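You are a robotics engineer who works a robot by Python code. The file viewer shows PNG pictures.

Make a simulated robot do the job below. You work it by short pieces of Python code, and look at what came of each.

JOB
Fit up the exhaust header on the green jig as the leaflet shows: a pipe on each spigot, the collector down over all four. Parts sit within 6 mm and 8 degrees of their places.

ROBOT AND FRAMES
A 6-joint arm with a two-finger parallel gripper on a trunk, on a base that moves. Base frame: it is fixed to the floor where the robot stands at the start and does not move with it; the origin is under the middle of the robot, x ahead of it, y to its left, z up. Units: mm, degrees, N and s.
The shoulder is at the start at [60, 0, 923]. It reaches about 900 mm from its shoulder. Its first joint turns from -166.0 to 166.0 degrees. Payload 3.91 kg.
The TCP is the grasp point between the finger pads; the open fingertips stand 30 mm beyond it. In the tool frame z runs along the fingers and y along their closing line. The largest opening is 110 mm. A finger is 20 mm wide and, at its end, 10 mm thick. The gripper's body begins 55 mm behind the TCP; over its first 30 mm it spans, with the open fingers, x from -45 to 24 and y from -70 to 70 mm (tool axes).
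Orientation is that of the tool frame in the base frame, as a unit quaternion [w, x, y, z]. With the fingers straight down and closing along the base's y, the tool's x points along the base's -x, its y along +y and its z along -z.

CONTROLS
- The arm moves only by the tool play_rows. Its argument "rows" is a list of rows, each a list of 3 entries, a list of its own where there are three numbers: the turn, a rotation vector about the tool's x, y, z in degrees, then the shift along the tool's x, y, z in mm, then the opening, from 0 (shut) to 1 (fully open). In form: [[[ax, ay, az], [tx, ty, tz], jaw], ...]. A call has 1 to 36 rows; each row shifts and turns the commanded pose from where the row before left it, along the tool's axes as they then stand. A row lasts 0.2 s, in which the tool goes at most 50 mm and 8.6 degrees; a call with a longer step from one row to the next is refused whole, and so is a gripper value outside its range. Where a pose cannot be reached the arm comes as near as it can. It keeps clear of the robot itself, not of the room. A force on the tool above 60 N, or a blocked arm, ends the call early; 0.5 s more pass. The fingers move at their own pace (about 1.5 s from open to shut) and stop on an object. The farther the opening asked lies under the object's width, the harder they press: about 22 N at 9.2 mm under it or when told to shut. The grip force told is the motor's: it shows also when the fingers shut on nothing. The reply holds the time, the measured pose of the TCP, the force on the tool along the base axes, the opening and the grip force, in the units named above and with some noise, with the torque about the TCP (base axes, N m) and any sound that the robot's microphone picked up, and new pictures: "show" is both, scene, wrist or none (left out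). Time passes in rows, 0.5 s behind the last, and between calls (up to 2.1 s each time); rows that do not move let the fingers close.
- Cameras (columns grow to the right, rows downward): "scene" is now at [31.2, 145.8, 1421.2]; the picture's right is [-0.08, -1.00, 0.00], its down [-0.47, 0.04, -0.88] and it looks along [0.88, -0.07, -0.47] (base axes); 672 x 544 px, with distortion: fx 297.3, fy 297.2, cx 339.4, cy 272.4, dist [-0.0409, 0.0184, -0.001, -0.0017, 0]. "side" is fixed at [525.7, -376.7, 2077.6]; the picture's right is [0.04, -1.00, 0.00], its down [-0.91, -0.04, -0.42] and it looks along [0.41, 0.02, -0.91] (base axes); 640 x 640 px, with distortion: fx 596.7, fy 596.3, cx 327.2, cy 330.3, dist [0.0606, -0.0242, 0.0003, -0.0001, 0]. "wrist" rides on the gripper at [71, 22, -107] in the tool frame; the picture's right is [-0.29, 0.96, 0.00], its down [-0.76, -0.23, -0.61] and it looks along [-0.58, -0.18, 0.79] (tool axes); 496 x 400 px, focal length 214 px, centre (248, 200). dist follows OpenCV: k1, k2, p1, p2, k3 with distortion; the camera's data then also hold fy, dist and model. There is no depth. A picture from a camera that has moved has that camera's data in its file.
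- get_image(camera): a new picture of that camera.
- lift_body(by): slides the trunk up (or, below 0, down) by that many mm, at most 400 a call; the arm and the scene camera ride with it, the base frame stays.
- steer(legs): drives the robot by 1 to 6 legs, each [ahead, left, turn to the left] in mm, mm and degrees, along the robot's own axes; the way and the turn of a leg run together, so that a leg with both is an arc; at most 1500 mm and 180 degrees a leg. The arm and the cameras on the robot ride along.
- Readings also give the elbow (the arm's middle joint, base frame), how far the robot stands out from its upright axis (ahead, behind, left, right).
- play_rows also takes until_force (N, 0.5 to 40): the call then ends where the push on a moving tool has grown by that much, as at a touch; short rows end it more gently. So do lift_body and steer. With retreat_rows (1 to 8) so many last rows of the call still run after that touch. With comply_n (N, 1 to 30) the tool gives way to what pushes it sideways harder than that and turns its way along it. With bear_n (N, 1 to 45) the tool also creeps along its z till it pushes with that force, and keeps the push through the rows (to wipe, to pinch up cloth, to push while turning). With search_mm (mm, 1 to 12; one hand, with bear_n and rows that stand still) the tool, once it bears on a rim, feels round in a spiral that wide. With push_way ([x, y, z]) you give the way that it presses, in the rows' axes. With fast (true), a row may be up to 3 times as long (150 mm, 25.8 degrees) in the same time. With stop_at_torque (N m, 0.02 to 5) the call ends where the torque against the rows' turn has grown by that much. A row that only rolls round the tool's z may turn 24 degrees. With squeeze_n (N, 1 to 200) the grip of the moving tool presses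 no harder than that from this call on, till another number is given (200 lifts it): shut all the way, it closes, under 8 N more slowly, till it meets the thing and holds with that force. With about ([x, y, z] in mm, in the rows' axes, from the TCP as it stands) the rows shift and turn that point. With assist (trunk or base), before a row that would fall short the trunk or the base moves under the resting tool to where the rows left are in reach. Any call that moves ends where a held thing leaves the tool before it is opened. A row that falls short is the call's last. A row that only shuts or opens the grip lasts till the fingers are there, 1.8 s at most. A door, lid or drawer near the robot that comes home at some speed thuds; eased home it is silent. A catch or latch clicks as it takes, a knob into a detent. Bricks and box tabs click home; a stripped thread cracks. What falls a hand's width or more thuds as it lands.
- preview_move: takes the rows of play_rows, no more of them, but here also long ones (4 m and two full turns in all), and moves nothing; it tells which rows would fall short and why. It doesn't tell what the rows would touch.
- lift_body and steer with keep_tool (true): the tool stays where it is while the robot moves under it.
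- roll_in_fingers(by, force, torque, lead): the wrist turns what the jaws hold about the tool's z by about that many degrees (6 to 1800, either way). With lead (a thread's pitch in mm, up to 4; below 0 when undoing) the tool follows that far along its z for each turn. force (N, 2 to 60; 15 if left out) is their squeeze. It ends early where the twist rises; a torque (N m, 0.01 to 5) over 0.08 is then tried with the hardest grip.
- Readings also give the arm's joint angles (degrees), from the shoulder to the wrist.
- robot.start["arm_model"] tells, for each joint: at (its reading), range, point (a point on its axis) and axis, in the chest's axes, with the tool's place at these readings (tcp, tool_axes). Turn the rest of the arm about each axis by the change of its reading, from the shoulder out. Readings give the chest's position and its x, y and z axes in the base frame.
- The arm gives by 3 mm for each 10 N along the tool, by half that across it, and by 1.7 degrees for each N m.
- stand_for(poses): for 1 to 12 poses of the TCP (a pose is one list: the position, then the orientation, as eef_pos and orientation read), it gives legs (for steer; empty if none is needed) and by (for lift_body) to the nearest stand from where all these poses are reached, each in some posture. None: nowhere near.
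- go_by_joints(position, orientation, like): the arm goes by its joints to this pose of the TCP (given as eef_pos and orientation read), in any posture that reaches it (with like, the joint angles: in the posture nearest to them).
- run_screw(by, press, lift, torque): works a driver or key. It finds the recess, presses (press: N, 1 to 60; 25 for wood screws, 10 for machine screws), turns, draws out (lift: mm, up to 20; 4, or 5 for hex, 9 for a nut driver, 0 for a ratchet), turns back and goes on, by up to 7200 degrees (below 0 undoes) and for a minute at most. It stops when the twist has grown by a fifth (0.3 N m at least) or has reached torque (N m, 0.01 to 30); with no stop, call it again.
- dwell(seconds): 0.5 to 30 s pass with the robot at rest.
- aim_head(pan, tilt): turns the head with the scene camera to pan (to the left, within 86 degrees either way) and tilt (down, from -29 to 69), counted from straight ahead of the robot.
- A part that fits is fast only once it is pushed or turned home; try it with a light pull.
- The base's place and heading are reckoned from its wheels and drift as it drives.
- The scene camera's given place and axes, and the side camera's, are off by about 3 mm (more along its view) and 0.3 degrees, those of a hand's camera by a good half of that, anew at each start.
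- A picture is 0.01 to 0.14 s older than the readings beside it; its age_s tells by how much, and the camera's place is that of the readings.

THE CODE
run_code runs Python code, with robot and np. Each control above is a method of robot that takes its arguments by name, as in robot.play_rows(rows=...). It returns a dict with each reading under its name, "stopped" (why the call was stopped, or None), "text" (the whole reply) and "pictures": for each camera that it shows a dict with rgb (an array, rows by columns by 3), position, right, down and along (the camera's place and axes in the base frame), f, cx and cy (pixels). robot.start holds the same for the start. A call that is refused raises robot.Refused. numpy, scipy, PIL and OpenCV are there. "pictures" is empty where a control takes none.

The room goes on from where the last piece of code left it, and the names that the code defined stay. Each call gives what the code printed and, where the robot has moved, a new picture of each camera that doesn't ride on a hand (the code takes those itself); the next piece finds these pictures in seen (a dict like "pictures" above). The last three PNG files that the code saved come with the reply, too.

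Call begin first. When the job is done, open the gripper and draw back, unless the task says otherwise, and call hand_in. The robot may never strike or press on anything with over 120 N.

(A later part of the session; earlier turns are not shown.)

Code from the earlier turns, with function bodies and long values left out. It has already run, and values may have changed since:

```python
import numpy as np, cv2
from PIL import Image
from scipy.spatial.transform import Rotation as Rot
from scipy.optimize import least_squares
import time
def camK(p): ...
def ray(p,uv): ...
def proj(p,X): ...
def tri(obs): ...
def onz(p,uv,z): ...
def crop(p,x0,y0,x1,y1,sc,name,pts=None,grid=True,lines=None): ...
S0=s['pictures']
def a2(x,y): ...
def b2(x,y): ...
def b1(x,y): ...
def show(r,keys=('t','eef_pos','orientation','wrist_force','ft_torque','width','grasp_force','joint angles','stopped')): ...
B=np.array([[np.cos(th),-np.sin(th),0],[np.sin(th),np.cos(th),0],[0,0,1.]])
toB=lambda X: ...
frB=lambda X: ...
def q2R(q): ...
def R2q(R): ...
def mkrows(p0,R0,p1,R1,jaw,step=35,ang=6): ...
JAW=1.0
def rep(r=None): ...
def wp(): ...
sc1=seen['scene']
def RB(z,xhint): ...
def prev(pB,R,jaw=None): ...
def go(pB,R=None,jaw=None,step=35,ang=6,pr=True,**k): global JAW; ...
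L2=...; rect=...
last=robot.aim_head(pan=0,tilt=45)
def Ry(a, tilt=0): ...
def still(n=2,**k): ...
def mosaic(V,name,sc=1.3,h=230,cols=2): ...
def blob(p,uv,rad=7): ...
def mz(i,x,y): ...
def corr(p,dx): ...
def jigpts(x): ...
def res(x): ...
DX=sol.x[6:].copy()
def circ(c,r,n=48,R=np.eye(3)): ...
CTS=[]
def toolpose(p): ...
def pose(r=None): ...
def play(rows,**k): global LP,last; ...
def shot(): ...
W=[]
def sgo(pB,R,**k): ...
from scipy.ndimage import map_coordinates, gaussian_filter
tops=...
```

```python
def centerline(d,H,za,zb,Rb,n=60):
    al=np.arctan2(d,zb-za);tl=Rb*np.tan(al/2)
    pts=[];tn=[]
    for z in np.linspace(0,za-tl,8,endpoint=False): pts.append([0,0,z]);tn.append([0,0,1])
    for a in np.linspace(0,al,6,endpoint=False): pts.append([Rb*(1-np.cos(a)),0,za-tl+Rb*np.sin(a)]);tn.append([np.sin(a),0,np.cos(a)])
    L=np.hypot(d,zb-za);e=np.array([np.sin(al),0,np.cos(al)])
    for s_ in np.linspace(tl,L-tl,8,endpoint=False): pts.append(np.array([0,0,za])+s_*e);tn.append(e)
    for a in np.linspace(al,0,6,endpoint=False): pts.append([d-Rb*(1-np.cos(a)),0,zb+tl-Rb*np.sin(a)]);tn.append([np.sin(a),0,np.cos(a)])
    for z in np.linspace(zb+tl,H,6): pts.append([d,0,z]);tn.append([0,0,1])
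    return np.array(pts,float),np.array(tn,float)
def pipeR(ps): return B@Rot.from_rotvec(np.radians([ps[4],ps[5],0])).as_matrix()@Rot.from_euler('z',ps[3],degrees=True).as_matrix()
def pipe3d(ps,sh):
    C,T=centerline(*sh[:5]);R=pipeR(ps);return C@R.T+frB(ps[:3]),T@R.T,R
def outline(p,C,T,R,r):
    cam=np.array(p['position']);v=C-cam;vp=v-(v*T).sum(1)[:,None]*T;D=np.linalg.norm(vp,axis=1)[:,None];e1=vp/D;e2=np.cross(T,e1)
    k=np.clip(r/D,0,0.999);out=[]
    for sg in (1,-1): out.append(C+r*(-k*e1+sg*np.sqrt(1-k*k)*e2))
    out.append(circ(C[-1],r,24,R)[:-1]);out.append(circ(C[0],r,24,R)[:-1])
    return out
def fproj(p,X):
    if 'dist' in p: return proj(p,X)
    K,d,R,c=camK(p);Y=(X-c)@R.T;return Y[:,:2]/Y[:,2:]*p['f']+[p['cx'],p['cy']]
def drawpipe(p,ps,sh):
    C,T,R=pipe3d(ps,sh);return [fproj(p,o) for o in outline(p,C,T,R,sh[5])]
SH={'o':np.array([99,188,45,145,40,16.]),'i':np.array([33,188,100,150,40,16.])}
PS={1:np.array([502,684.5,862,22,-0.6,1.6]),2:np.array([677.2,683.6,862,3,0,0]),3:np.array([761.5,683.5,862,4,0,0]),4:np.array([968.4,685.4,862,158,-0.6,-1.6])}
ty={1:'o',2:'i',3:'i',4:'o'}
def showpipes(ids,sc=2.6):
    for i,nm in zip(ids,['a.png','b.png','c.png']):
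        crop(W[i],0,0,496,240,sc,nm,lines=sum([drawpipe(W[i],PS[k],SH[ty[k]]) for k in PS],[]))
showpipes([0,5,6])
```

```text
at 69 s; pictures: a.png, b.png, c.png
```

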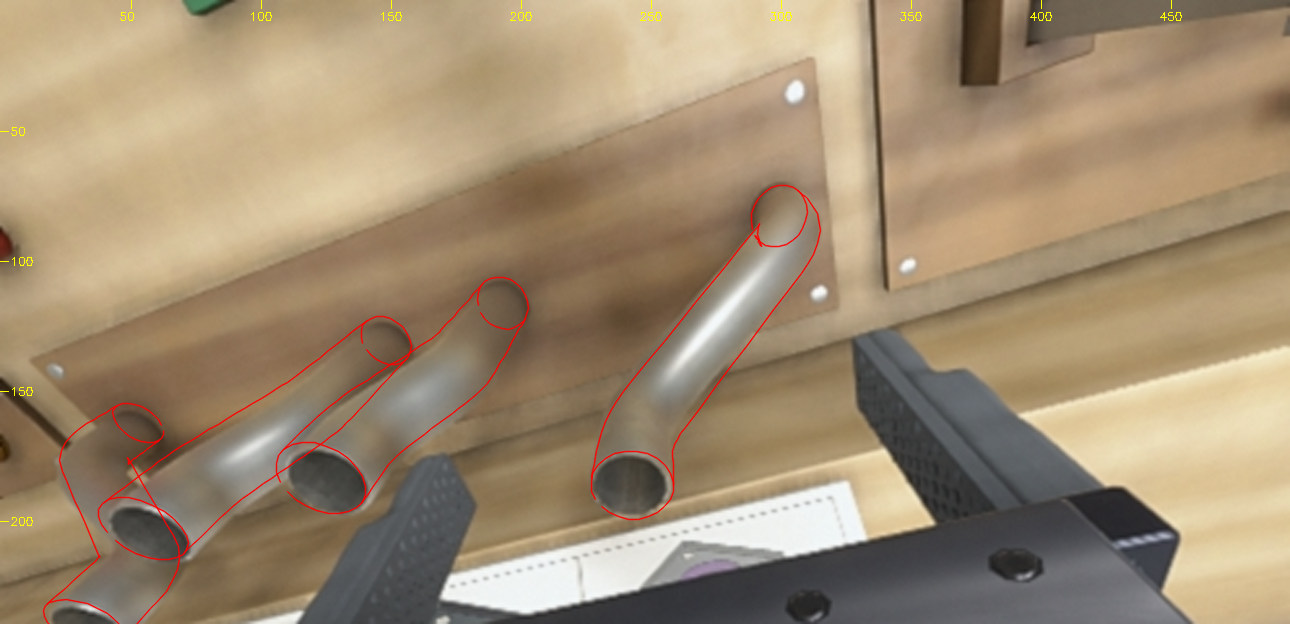

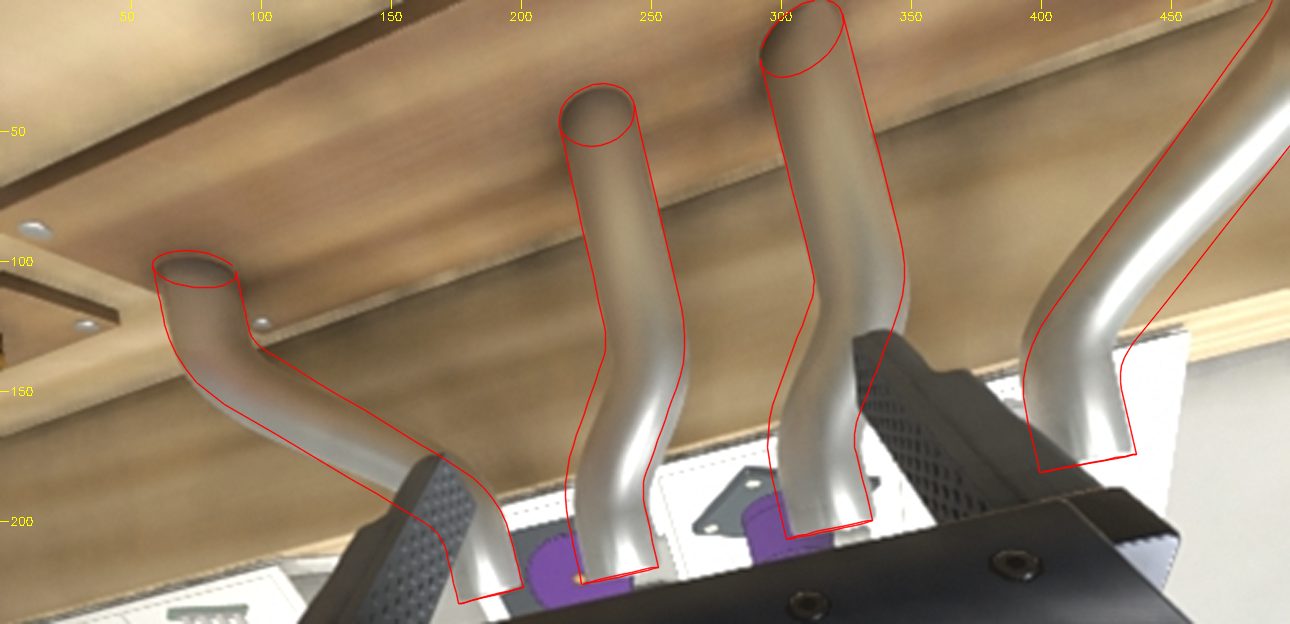

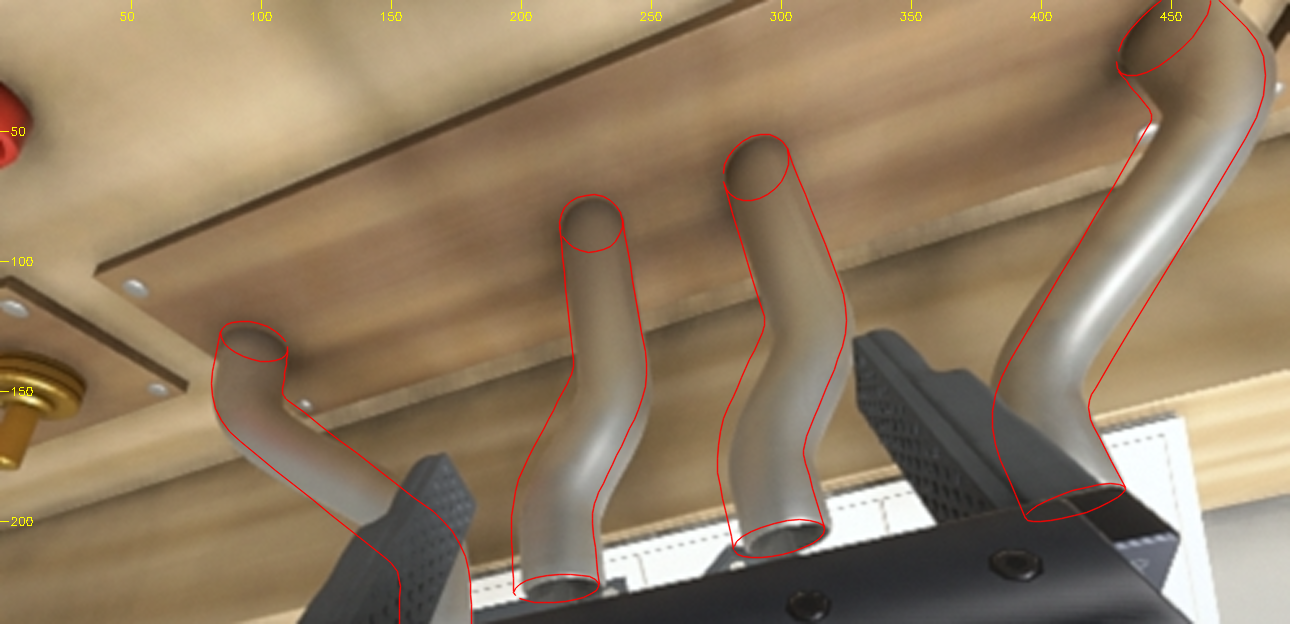

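```python
def gripmask(p):
    # fingers and body as boxes in the tool frame
    m=np.zeros(p['rgb'].shape[:2],np.uint8)
    if 'tcp' not in p: return m
    h=p['w']/2
    for bx in [(-12,12,h-1.5,h+13,-60,33),(-12,12,-h-13,-h+1.5,-60,33),(-13,13,h,h+20,-60,5),(-13,13,-h-20,-h,-60,5),(-45,25,-75,75,-85,-52)]:
        X=np.array([[x,y,z] for x in bx[:2] for y in bx[2:4] for z in bx[4:]])@p['R'].T+p['tcp']
        uv=np.clip(fproj(p,X),-3000,3000)
        cv2.fillConvexPoly(m,cv2.convexHull(uv.astype(np.int32)),1)
    return m
def dense(C,k=4):
    t=np.linspace(0,len(C)-1,k*len(C));return np.c_[[np.interp(t,np.arange(len(C)),C[:,j]) for j in range(3)]].T
def occluded(cam,X,tubes):
    v=X-cam;L=np.linalg.norm(v,axis=1);v=v/L[:,None];oc=np.zeros(len(X),bool)
    for C,r in tubes:
        D=dense(C)-cam;s_=v@D.T;d2=(D*D).sum(1)[None]-s_**2
        oc|=((d2<(r-1.5)**2)&(s_<L[:,None]-4)).any(1)
    return oc
def edges(p,ps,sh,tubes,rng):
    if 'g' not in p: p['g']=np.stack([gaussian_filter(p['rgb'][...,c].astype(float),0.6) for c in range(3)],-1);p['m']=gripmask(p)
    C,T,R=pipe3d(ps,sh);O=outline(p,C,T,R,sh[5]);out=[];cam=np.array(p['position']);Hh,Ww=p['m'].shape
    for j,X in enumerate(O):
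        uv=fproj(p,X)
        tg=np.gradient(uv,axis=0) if j<2 else np.roll(uv,-1,0)-np.roll(uv,1,0)
        tg/=np.linalg.norm(tg,axis=1)[:,None]+1e-9;nn=np.c_[-tg[:,1],tg[:,0]]
        if j<2: ok=~occluded(cam,X,tubes)
        elif j==2: ok=~occluded(cam,X+R[:,2]*16,tubes)&((cam-C[-1])@R[:,2]>15)
        else: ok=(((X-C[0])*(cam-X)).sum(1)>0)&~occluded(cam,X+(X-C[0])*0.15,tubes)
        for i in np.where(ok)[0]:
            u,v=uv[i]
            if not(4<u<Ww-5 and 4<v<Hh-5) or p['m'][int(v),int(u)]: continue
            s_=np.arange(-rng,rng+.01,0.25);pts=uv[i]+s_[:,None]*nn[i]
            pr=0
            for o in (-1,0,1):
                q=pts+o*tg[i];pr=pr+np.stack([map_coordinates(p['g'][...,c],[q[:,1],q[:,0]],order=1,mode='nearest') for c in range(3)],-1)/3
            g=np.gradient(pr,axis=0)*4
            gm=np.sqrt((g**2).sum(1)+8*(g[:,0]-g[:,2])**2)
            k=np.argmax(gm*np.exp(-(s_/rng)**2*0.5))
            if 0<k<len(s_)-1 and gm[k]>7: out.append((j,i,pts[k],nn[i],min(1,gm[k]/25)))
    return out
def eres(p,ps,sh,E):
    if not E: return np.zeros(0)
    C,T,R=pipe3d(ps,sh);O=[fproj(p,o) for o in outline(p,C,T,R,sh[5])]
    return np.array([w*((O[j][i]-q)@n) for j,i,q,n,w in E])
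PS[2][3]=4;SH['i'][0]=30.5
for it,rng in enumerate([4,3,2,2]):
    tubes=[(pipe3d(PS[k],SH[ty[k]])[0],16) for k in PS]
    E={(i,k):edges(W[i],PS[k],SH[ty[k]],tubes,rng) for i in range(len(W)) for k in PS}
    for t_,ks in (('o',(1,4)),('i',(2,3))):
        def f(x): return np.concatenate([eres(W[i],x[6+6*j:12+6*j],x[:6],E[i,k]) for j,k in enumerate(ks) for i in range(len(W))])
        so=least_squares(f,np.r_[SH[t_],PS[ks[0]],PS[ks[1]]],loss='soft_l1',f_scale=0.5,max_nfev=12)
        SH[t_]=so.x[:6];PS[ks[0]]=so.x[6:12];PS[ks[1]]=so.x[12:]
        if it==3: print(t_,SH[t_],np.median(abs(so.fun)),len(so.fun))
for k in PS: print(k,PS[k],toB(pipe3d(PS[k],SH[ty[k]])[0][-1]))
showpipes([0,2,6])
```

```text
o [100.87 187.16  53.31 132.14  50.43  15.79] 0.27052457610043945 1031
i [ 31.09 188.25 109.67 153.9   45.41  15.72] 0.30325612941002583 1193
1 [501.54 681.99 861.72  22.14  -0.69   1.2 ] [ 598.87  722.24 1046.42]
2 [676.77 683.79 861.92   1.14  -0.86  -0.04] [ 707.7   687.25 1050.17]
3 [761.66 685.26 861.78  -0.25  -0.95  -0.04] [ 792.61  688.24 1050.03]
4 [970.94 687.6  862.8  163.41  -3.28  -0.63] [ 872.21  727.03 1046.93]
at 69 s; pictures: a.png, b.png, c.png
```

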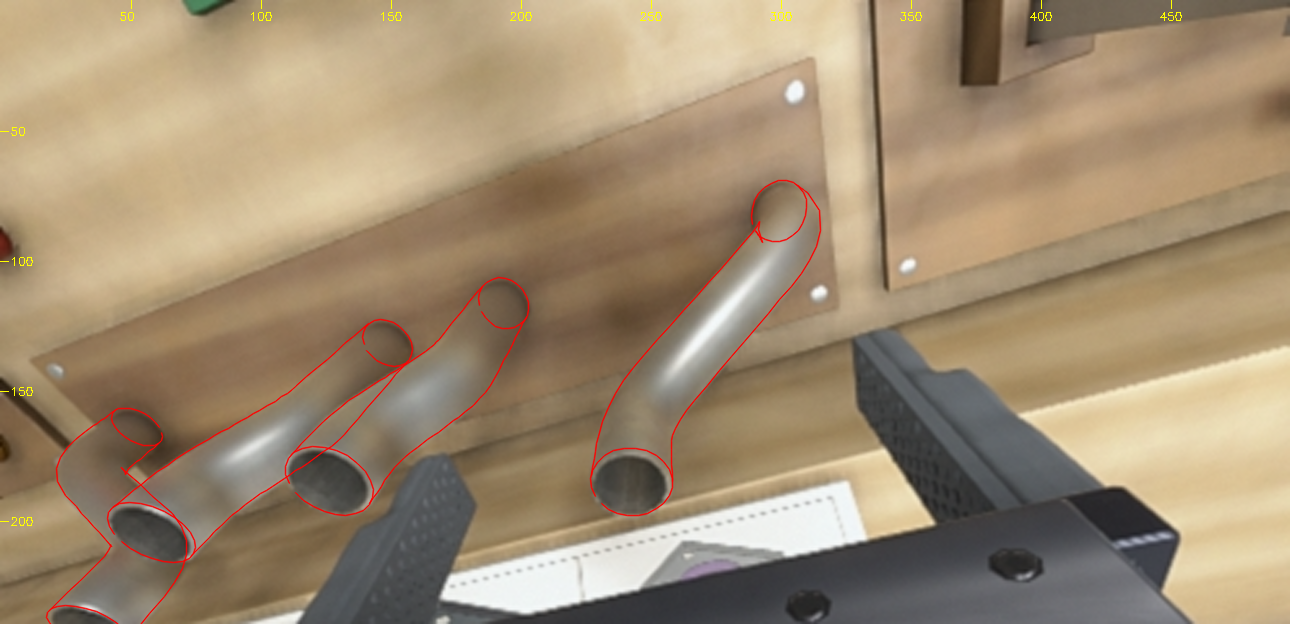

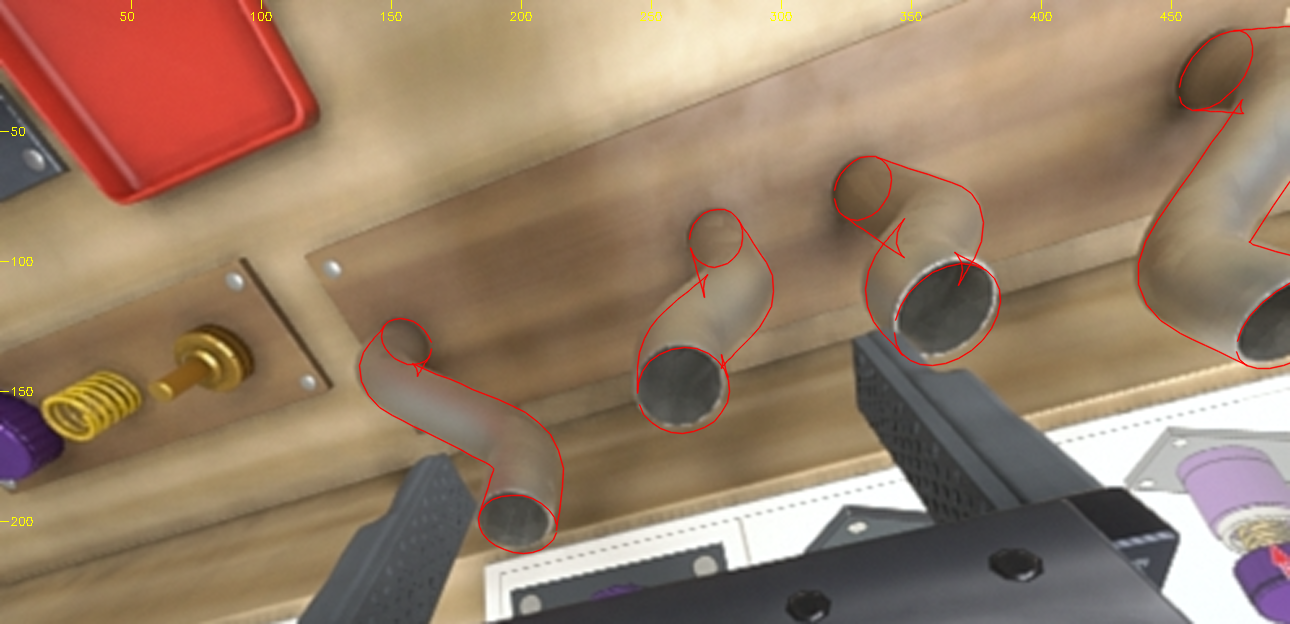

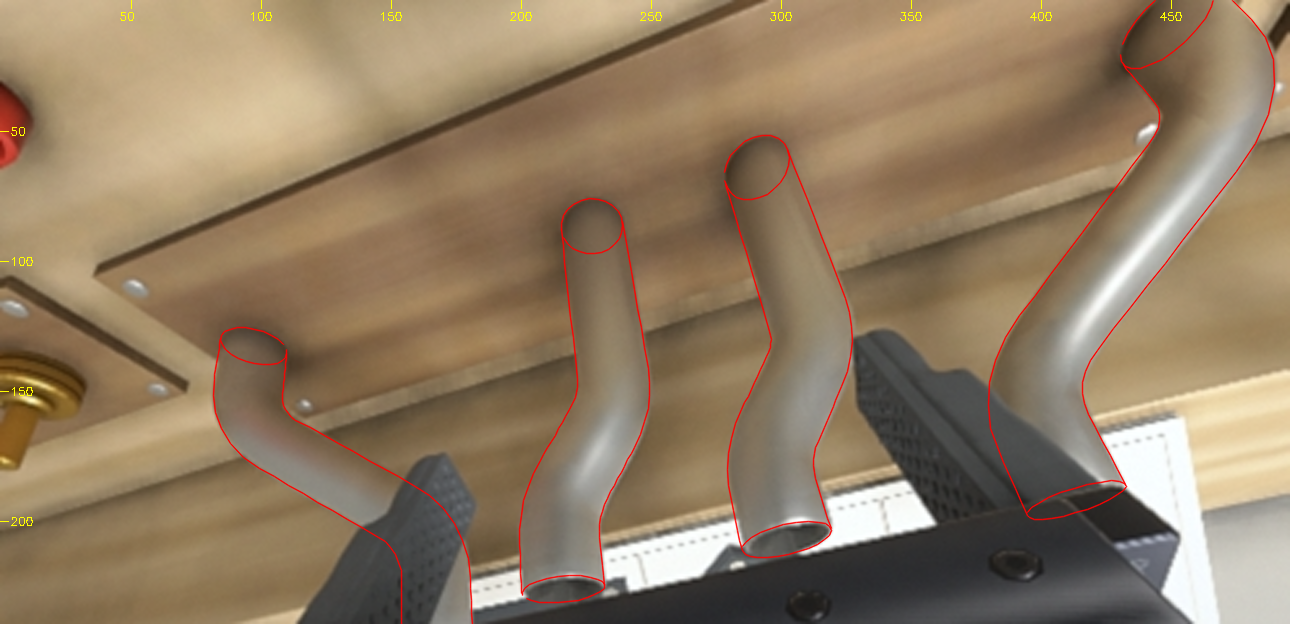

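```python
def mkps(x,lean): 
    a=np.radians(x[2]);return np.array([x[0],x[1],x[3],x[2],-lean*np.sin(a),lean*np.cos(a)])
def unpack(x):
    H,r_,Rb=x[0:3];so_=np.array([x[3],H,x[4],x[5],Rb,r_]);si_=np.array([x[6],H,x[7],x[8],Rb,r_]);lean=x[9];z0=x[10]
    ps={k:mkps([*x[11+3*j:14+3*j],z0+(16*np.sin(np.radians(lean)) if ty[k]=='o' else 0)],lean if ty[k]=='o' else 0) for j,k in enumerate((1,2,3,4))}
    return {'o':so_,'i':si_},ps,x[23:].reshape(-1,6)
WW=W+[dict(S0['side']),dict(sc1)]
x0=np.r_[188,15.8,48,98,53,132,31,109,154,2.3,862,501.5,683,22,676.8,685,2,761.7,686,2,970.5,689,159,np.zeros(6*len(W))]
from scipy.sparse import lil_matrix
t0=time.time()
for it,rng in enumerate([3,2,2]):
    sh,ps,dv=unpack(x0)
    tubes=[(pipe3d(ps[k],sh[ty[k]])[0],16) for k in ps]
    E={}
    for i in range(len(W)):
        q=corr(W[i],dv[i])
        for k in ps:
            e=edges(q,ps[k],sh[ty[k]],tubes,rng)
            E[i,k]=(np.array([a[0] for a in e],int),np.array([a[1] for a in e],int),np.array([a[2] for a in e]).reshape(-1,2),np.array([a[3] for a in e]).reshape(-1,2),np.array([a[4] for a in e]))
    def er(q,g,r_,e):
        O=outline(q,*g,r_);off=np.cumsum([0]+[len(o) for o in O]);uv=fproj(q,np.vstack(O)[off[e[0]]+e[1]]);return e[4]*((uv-e[2])*e[3]).sum(1)
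    def f(x):
        sh,ps,dv=unpack(x);G={k:pipe3d(ps[k],sh[ty[k]]) for k in ps};o=[]
        for i in range(len(W)):
            q=corr(W[i],dv[i])
            for k in ps: o.append(er(q,G[k],x[1],E[i,k]))
        return np.r_[np.concatenate(o),(dv[:,:3]/1.0).ravel(),(dv[:,3:]/0.3).ravel()]
    so=least_squares(f,x0,loss='soft_l1',f_scale=0.5,max_nfev=8);x0=so.x
sh,ps,dv=unpack(x0);print(time.time()-t0,sh,x0[9],np.median(abs(so.fun)));print(dv)
for k in ps: print(k,ps[k],toB(pipe3d(ps[k],sh[ty[k]])[0][-1]))
print(np.mean(CTS,0),len(CTS))
```

```text
28.928901433944702 {'o': array([ 99.49, 189.1 ,  54.05, 133.07,  50.48,  15.72]), 'i': array([ 31.44, 189.1 , 111.87, 153.86,  50.48,  15.72])} 1.8235723630890097 0.20836494808826764
[[ 0.59 -0.8  -1.05 -0.24 -0.04  0.21]
 [ 0.19 -0.58  0.35 -0.25 -0.03  0.23]
 [ 0.71 -0.15  0.02 -0.32  0.17  0.25]
 [-1.22  0.11  0.17 -0.09  0.03  0.41]
 [ 0.03  1.05  0.8   0.03  0.06  0.47]
 [ 0.01  0.83 -0.55 -0.07  0.06  0.24]
 [-0.87  0.29  0.45 -0.06  0.07  0.18]
 [ 0.13 -0.49  0.6  -0.06  0.03  0.17]
 [-0.11  0.07 -0.14 -0.13 -0.    0.15]]
1 [501.32 683.26 862.24  21.89  -0.68   1.69] [ 599.18  722.57 1048.08]
2 [676.45 685.5  861.73   2.39   0.     0.  ] [ 707.86  686.81 1050.83]
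3 [761.35 686.51 861.73   2.51   0.     0.  ] [ 792.76  687.88 1050.83]
4 [970.94 689.05 862.24 159.34  -0.64  -1.71] [ 872.26  726.26 1048.08]
[  70.97   21.12 -108.51] 23
at 69 s; pictures: none, as the robot has not moved
```

```python
DXold=DX.copy();DX=DX+np.r_[0,0,0,dv[:,3:].mean(0)];print(DX)
PS=ps;SH=sh
# homography from the four screw heads in the leaflet's top view
im=rect(L2,120,440,-20,170)
src=np.float32([[667,403],[1097,401],[1094,501],[666,504]]);dst=np.float32([[-127.1,29.3],[127.1,29.3],[127.1,-29.3],[-127.1,-29.3]])
k=4.5;T=lambda a:np.float32(np.c_[a[:,0]*k+650,500-a[:,1]*k])
Hh=cv2.getAffineTransform(src[:3],T(dst)[:3]);Hh=cv2.estimateAffine2D(src,T(dst),method=cv2.LMEDS)[0]
o=cv2.warpAffine(im,Hh,(1300,720),flags=cv2.INTER_CUBIC);o2=o.copy()
for x,y in [(-20,70),(20,70),(-20,30),(20,30),(-90,0),(-30,0),(30,0),(90,0)]:
    cv2.circle(o2,tuple(int(v) for v in T(np.array([[x,y]]))[0]),int(15.8*k),(255,0,0),1)
for a,b in [((-90,0),(-20,70)),((90,0),(20,70)),((-30,0),(-20,30)),((30,0),(20,30))]:
    a=np.array(a,float);b=np.array(b,float);n=np.array([-(b-a)[1],(b-a)[0]]);n/=np.linalg.norm(n)
    for sg in(1,-1): cv2.polylines(o2,[T(np.array([a+sg*15.8*n,b+sg*15.8*n])).astype(np.int32)],False,(255,0,0),1)
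Image.fromarray(o).save('a.png');Image.fromarray(o2).save('b.png')
```

```text
[-0.6  -0.01  0.88 -0.12  0.02  0.01]
at 69 s; pictures: a.png, b.png
```

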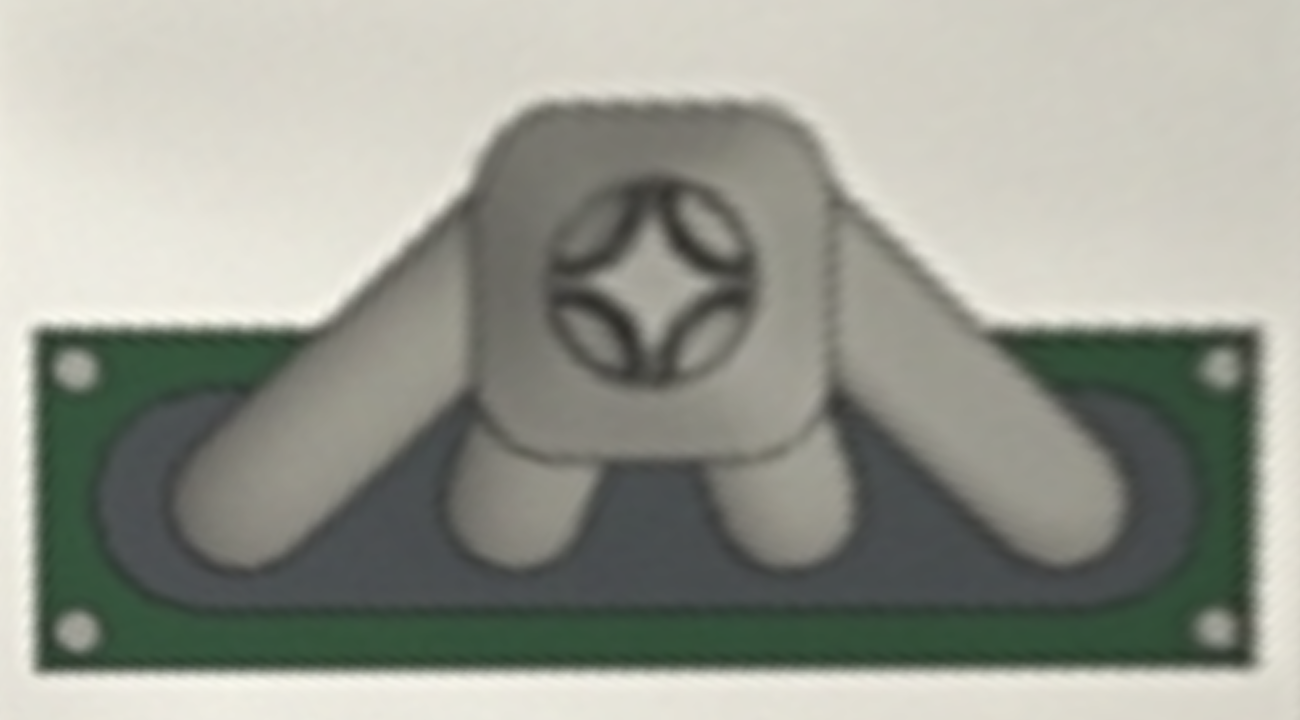

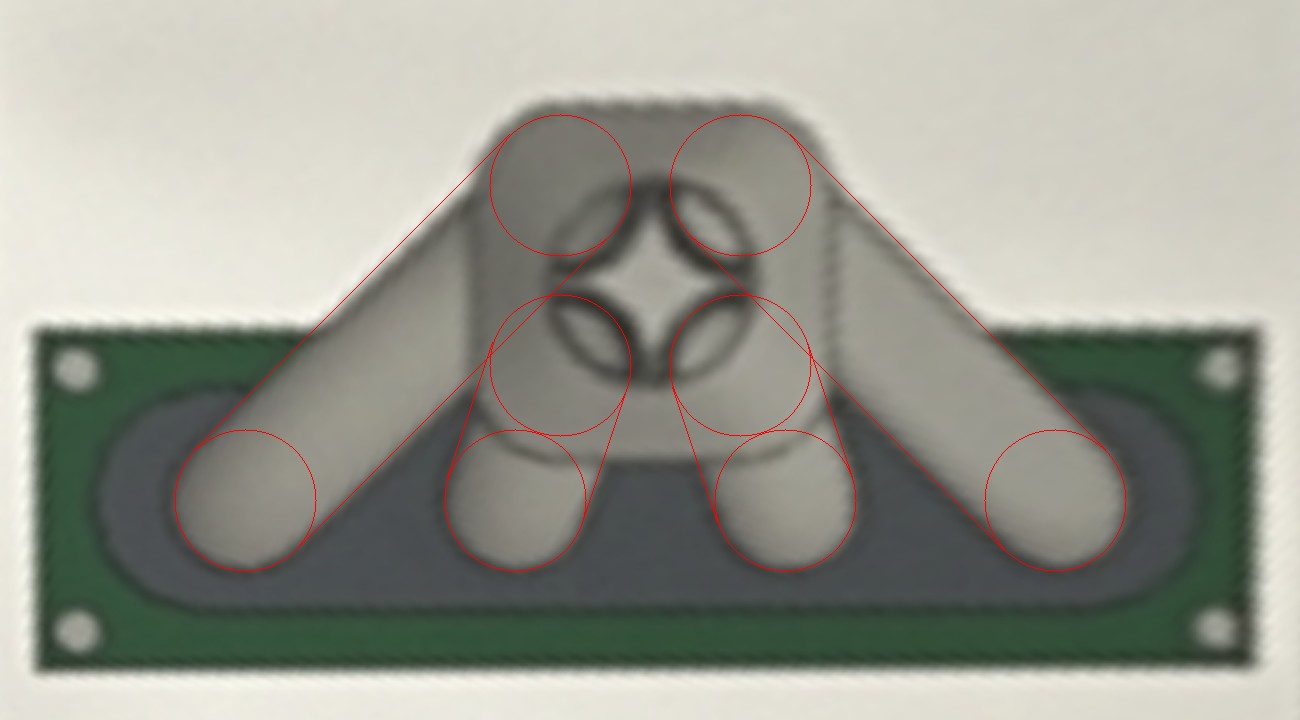

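```python
CT=np.array([71.0,21.3,-108.2])
SH['o'][0]=98.3;SH['i'][0]=31.8
def fine(pB,R,n=2,**k):
    for i in range(n):
        p0,R0=pose()
        if np.linalg.norm(p0-frB(pB))<0.35 and np.degrees(Rot.from_matrix(R0.T@R).magnitude())<0.15: break
        play(mkrows(p0,R0,frB(pB),R,JAW,10,3)+[[[0,0,0],[0,0,0],JAW]],**k)
    rep()
def fitpose(views,ps,sh,others=[],prior=(3,3,1,3,1.5,1.5),rngs=(4,3,2),vb=True):
    ps0=np.array(ps,float);ps=ps0.copy()
    for rng in rngs:
        tubes=[(pipe3d(ps,sh)[0],16)]+[(pipe3d(a,b)[0],16) for a,b in others]
        E=[edges(v,ps,sh,tubes,rng) for v in views]
        f=lambda x: np.r_[np.concatenate([eres(v,x,sh,e) for v,e in zip(views,E)]),0.7*(x-ps0)/np.array(prior)]
        so=least_squares(f,ps,loss='soft_l1',f_scale=0.5,max_nfev=15);ps=so.x
    if vb: print('fit',ps,'top',toB(pipe3d(ps,sh)[0][-1]),'n',len(so.fun),'med',np.median(abs(so.fun)).round(2),'sd',0.7*np.sqrt(np.diag(np.linalg.inv(so.jac.T@so.jac))))
    return ps
sgo([593,720.5,1140],Ry(22),jaw=0.6)
sgo([593,720.5,1100],Ry(22));fine([593,720.5,1100],Ry(22))
h1=shot()
lean=2.2;g=mkps([501.3,683.3,21.9,862.3],lean)
g1=fitpose([h1],g,SH['o'])
crop(h1,130,40,400,230,4.5,'a.png',lines=drawpipe(h1,g1,SH['o']));
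```

```text
t 70.3 B [ 589.88  720.07 1139.4 ] z [ 0.   -0.01 -1.  ] y [-0.93 -0.38 -0.  ] F [ 1.1  -0.21  1.  ] T [0.01 0.   0.01] w 65.9 0.1 q [-14.3, 50.6, 0.0, 31.1, 0.0, 98.6, -7.7] stop None
t 71.2 B [ 592.67  721.41 1102.03] z [-0.01  0.   -1.  ] y [-0.93 -0.38  0.  ] F [-0.04 -0.72  0.  ] T [ 0.01 -0.01 -0.02] w 65.9 0.0 q [-13.8, 50.3, 0.0, 38.1, 0.3, 91.3, -8.1] stop None
t 72.6 B [ 591.93  719.4  1100.5 ] z [-0.  0. -1.] y [-0.93 -0.38  0.  ] F [ 0.54 -0.78  0.6 ] T [-0.01  0.01  0.02] w 65.9 0.0 q [-14.0, 50.3, 0.0, 38.4, 0.3, 91.2, -8.0] stop None
fit [498.94 683.02 856.61  22.36  -1.95   2.89] top [ 599.25  726.74 1039.5 ] n 96 med 0.31 sd [0.53 0.4  1.18 0.93 0.53 0.29]
at 73 s; pictures: scene, side, a.png
```

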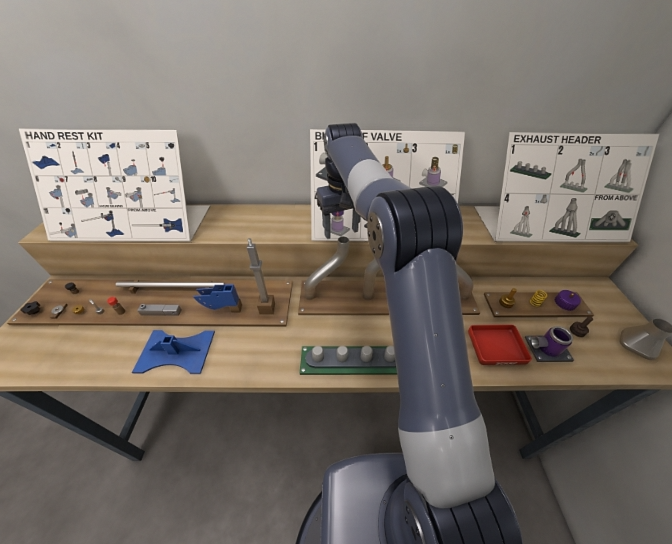

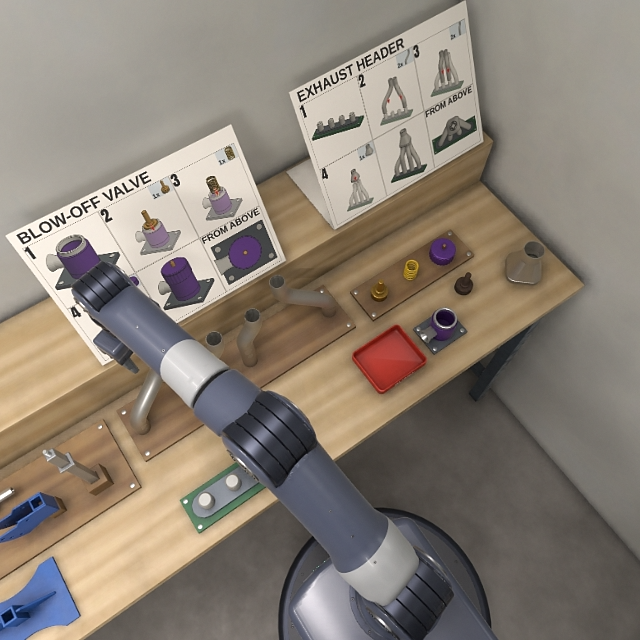

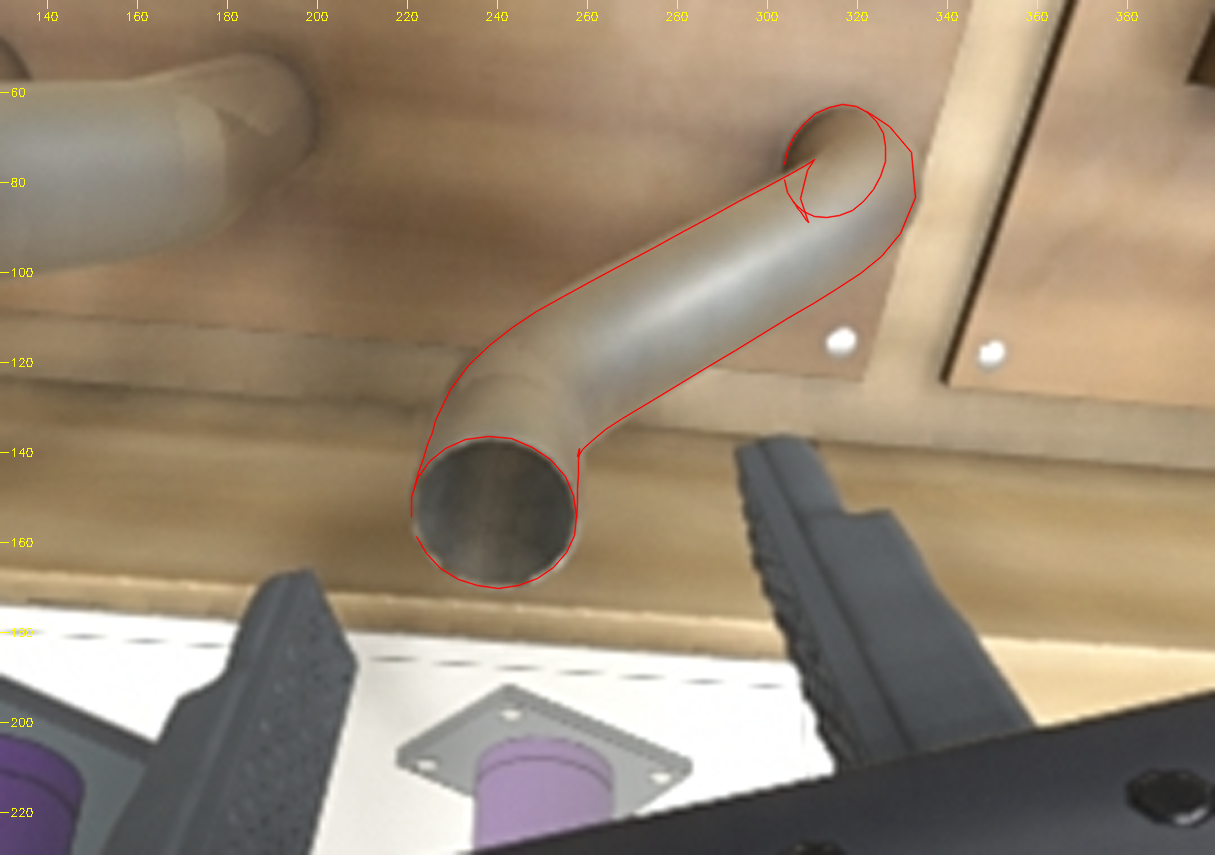

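```python
def outline(p,C,T,R,r):
    cam=np.array(p['position']);v=C-cam;vp=v-(v*T).sum(1)[:,None]*T;D=np.linalg.norm(vp,axis=1)[:,None];e1=vp/D;e2=np.cross(T,e1)
    k=np.clip(r/D,0,0.999);out=[]
    for sg in (1,-1): out.append(C+r*(-k*e1+sg*np.sqrt(1-k*k)*e2))
    out.append(circ(C[-1],r-1.0,24,R)[:-1]);out.append(circ(C[0],r,24,R)[:-1])
    return out
g1=fitpose([h1],g,SH['o'],prior=(3,3,0.3,3,1.5,1.5))
def rel(dB,n=1,still_=1,**k):
    p0,R0=pose();d=R0.T@frB(dB)/n
    return play([[[0,0,0],d.tolist(),JAW]]*n+[[[0,0,0],[0,0,0],JAW]]*still_,**k)
for d in ([0,0,0],[1,0,0],[1,0,0],[0,1,0],[0,1,0],[-1,-1,0],[0,0,0],[0,0,-2]):
    a=toB(pose()[0]);rel(d);print(d,toB(pose()[0])-a,toB(pose()[0]),toB(last['eef_pos']),last['chest position'])
```

```text
fit [500.65 682.88 862.18  22.44  -0.87   2.33] top [ 599.12  723.24 1046.83] n 94 med 0.25 sd [0.41 0.32 0.35 0.74 0.4  0.24]
[0, 0, 0] [ 0.01 -0.01  0.1 ] [ 592.02  719.3  1100.37] [ 592.27  721.4  1098.7 ] [512.2, -540.7, 1071.3]
[1, 0, 0] [-0.01  0.01  0.  ] [ 592.02  719.31 1100.37] [ 592.27  721.4  1098.7 ] [512.2, -540.7, 1071.3]
[1, 0, 0] [ 2.04  2.01 -0.59] [ 594.06  721.31 1099.79] [ 593.34  719.83 1100.7 ] [512.3, -540.8, 1071.3]
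[0, 1, 0] [0.24 0.34 0.12] [ 594.3   721.66 1099.9 ] [ 593.58  720.15 1100.8 ] [512.2, -540.8, 1071.3]
[0, 1, 0] [-0.2   0.46  1.95] [ 594.1   722.12 1101.85] [ 594.48  723.49 1101.3 ] [512.3, -540.7, 1071.3]
[-1, -1, 0] [ 0.   -1.84 -1.59] [ 594.1   720.27 1100.26] [ 594.92  719.76 1099.6 ] [512.2, -540.8, 1071.3]
[0, 0, 0] [-0.07  0.07  0.01] [ 594.03  720.35 1100.26] [ 594.9  719.9 1099.7] [512.2, -540.7, 1071.3]
[0, 0, -2] [-0.2   0.58 -1.23] [ 593.83  720.93 1099.04] [ 593.18  720.95 1098.4 ] [512.2, -540.7, 1071.3]
at 77 s; pictures: scene, side
```

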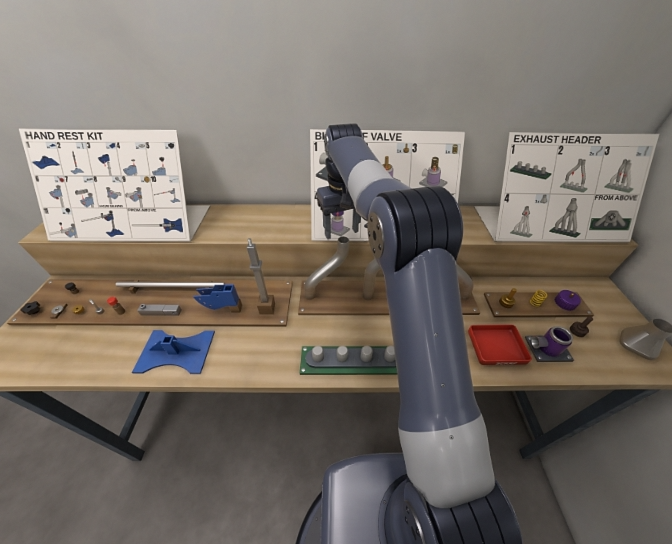

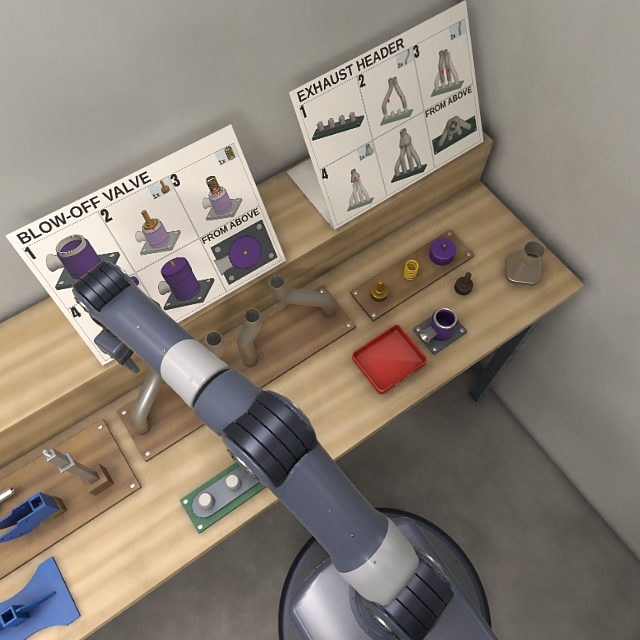

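```python
go([592.3,720.6,1054],Ry(22),step=8,until_force=5)
h2=shot()
JAW=0.0
r=still(1);rep();r=still(3);rep()
h3=shot()
mosaic([h2,h3],'a.png',sc=2,h=260,cols=1)
```

```text
t 79.6 B [ 591.49  720.33 1054.28] z [ 0.01 -0.   -1.  ] y [-0.93 -0.38 -0.  ] F [ 0.4 -0.3  0. ] T [-0.02 -0.01 -0.04] w 65.9 0.1 q [-14.2, 51.8, 0.0, 43.7, -0.3, 84.6, -7.7] stop None
t 81.1 B [ 591.86  721.12 1055.1 ] z [ 0.01 -0.   -1.  ] y [-0.93 -0.38 -0.  ] F [ 1.04 -0.29  2.7 ] T [-0.05  0.07  0.03] w 31.8 22.0 q [-14.2, 51.8, 0.0, 43.5, -0.2, 84.9, -7.8] stop None
t 81.8 B [ 591.82  721.05 1055.11] z [ 0.01 -0.   -1.  ] y [-0.93 -0.38 -0.  ] F [1.31 1.39 2.1 ] T [-0.    0.06 -0.02] w 31.7 21.7 q [-14.2, 51.8, 0.0, 43.5, -0.2, 84.9, -7.8] stop None
at 82 s; pictures: scene, side, a.png
```

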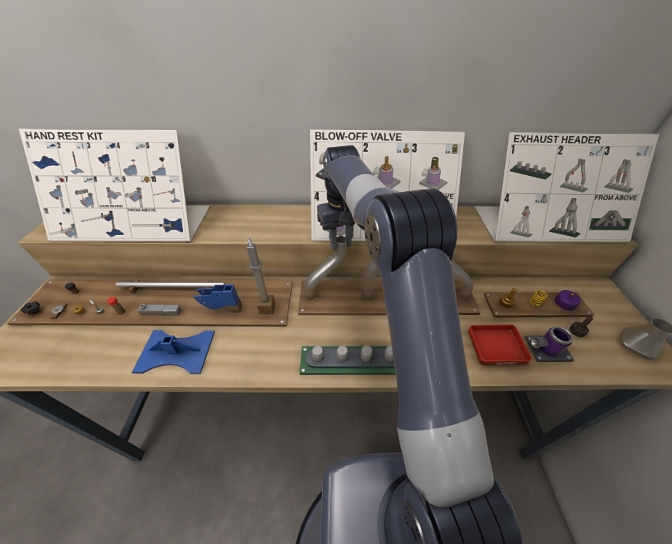

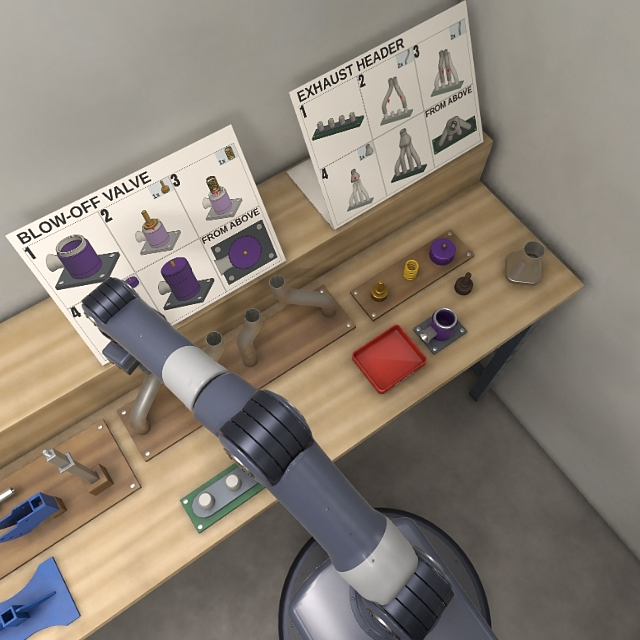

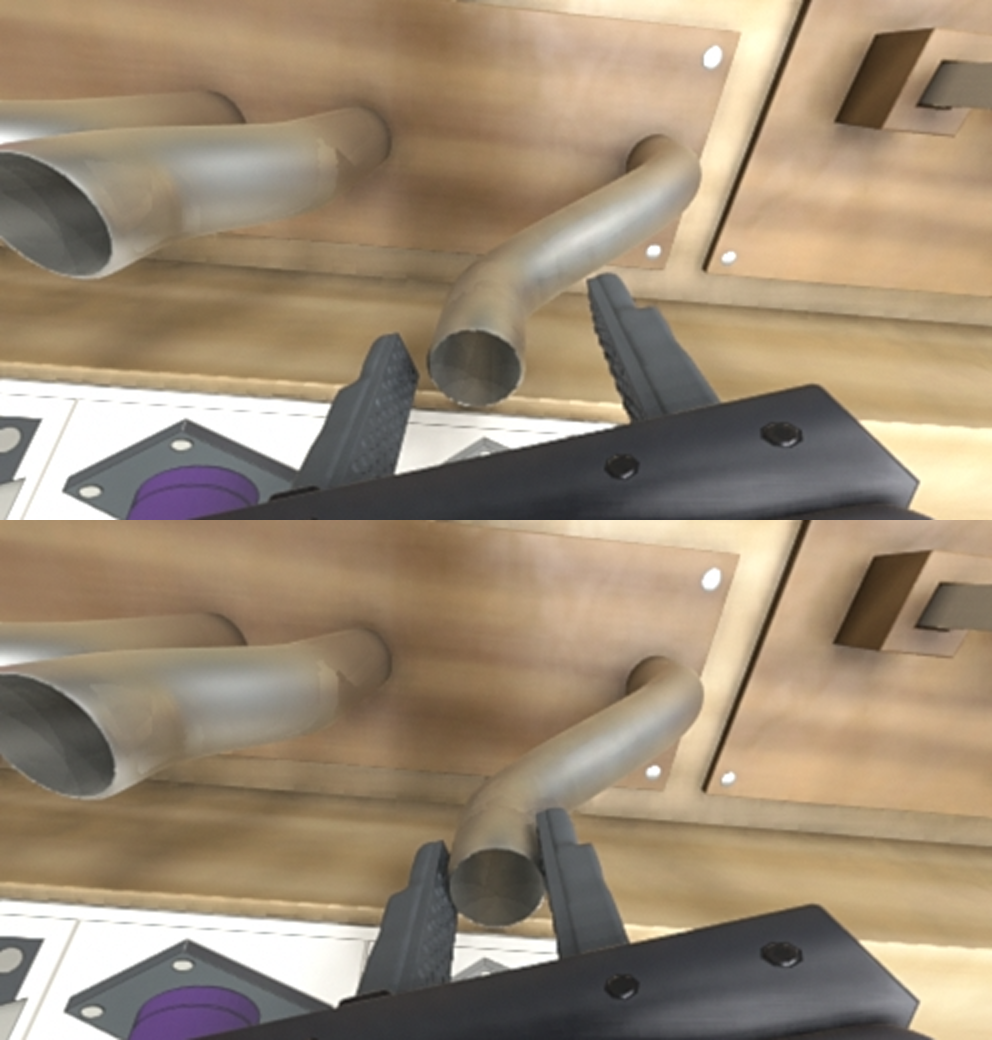

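```python
g3=fitpose([h3],mkps([501,683.2,22.2,861.8],0.2),SH['o'],prior=(1.5,1.5,0.3,3,1.5,1.5))
def inhand(v,ps):
    return v['R'].T@(frB(ps[:3])-v['tcp']),v['R'].T@pipeR(ps)
def psfrom(p,R):
    Rb=B.T@R;z=Rb[:,2];ax=np.cross([0,0,1],z);sn=np.linalg.norm(ax);rv=ax/max(sn,1e-12)*np.arcsin(sn)
    Y=Rot.from_rotvec(rv).as_matrix().T@Rb
    return np.r_[toB(p),np.degrees(np.arctan2(Y[1,0],Y[0,0])),np.degrees(rv[:2])]
def fromhand(v,ih): return psfrom(v['tcp']+v['R']@ih[0],v['R']@ih[1])
IH=inhand(h3,g3);print(IH[0],IH[1][:,2])
for i in range(3):
    rel([0,0,20],n=4,still_=2,until_force=8);rep()
    if last['stopped']: break
h4=shot();g4=fitpose([h4],fromhand(h4,IH),SH['o'],prior=(3,3,0.5,3,1.5,1.5));IH4=inhand(h4,g4);print(IH4[0],IH4[1][:,2])
crop(h4,170,30,400,230,5,'a.png',lines=drawpipe(h4,g4,SH['o']));
```

```text
fit [500.48 683.62 861.8   21.52  -0.62   0.22] top [ 592.66  721.72 1050.14] n 66 med 0.17 sd [0.33 0.25 0.28 0.81 0.41 0.24]
[ -1.06  99.36 192.98] [-0.   -0.01 -1.  ]
t 83.7 B [ 592.63  721.15 1074.95] z [ 0.01 -0.   -1.  ] y [-0.93 -0.38 -0.01] F [-0.7  0.4 -2.9] T [ 0.03 -0.12 -0.01] w 31.4 22.5 q [-14.2, 51.1, 0.0, 41.5, -0.2, 87.6, -7.7] stop None
t 85.1 B [ 592.92  720.6  1092.34] z [ 0.01 -0.   -1.  ] y [-0.93 -0.38 -0.  ] F [-0.3  0.1 -1.7] T [ 0.06 -0.12  0.01] w 31.4 22.1 q [-14.1, 50.7, 0.0, 38.9, -0.2, 90.6, -7.8] stop None
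t 86.7 B [ 593.65  720.1  1114.07] z [ 0.01 -0.01 -1.  ] y [-0.93 -0.38 -0.  ] F [ 0.12  0.16 -2.2 ] T [ 0.05 -0.12  0.03] w 31.4 21.9 q [-14.1, 50.5, 0.0, 35.8, -0.2, 93.9, -7.8] stop None
fit [503.99 682.84 920.58  20.74  -0.81  -0.43] top [ 594.49  720.33 1109.86] n 67 med 0.19 sd [0.36 0.29 0.41 0.85 0.47 0.25]
[ -0.78  98.05 192.97] [-0.01 -0.   -1.  ]
at 87 s; pictures: scene, side, a.png
```

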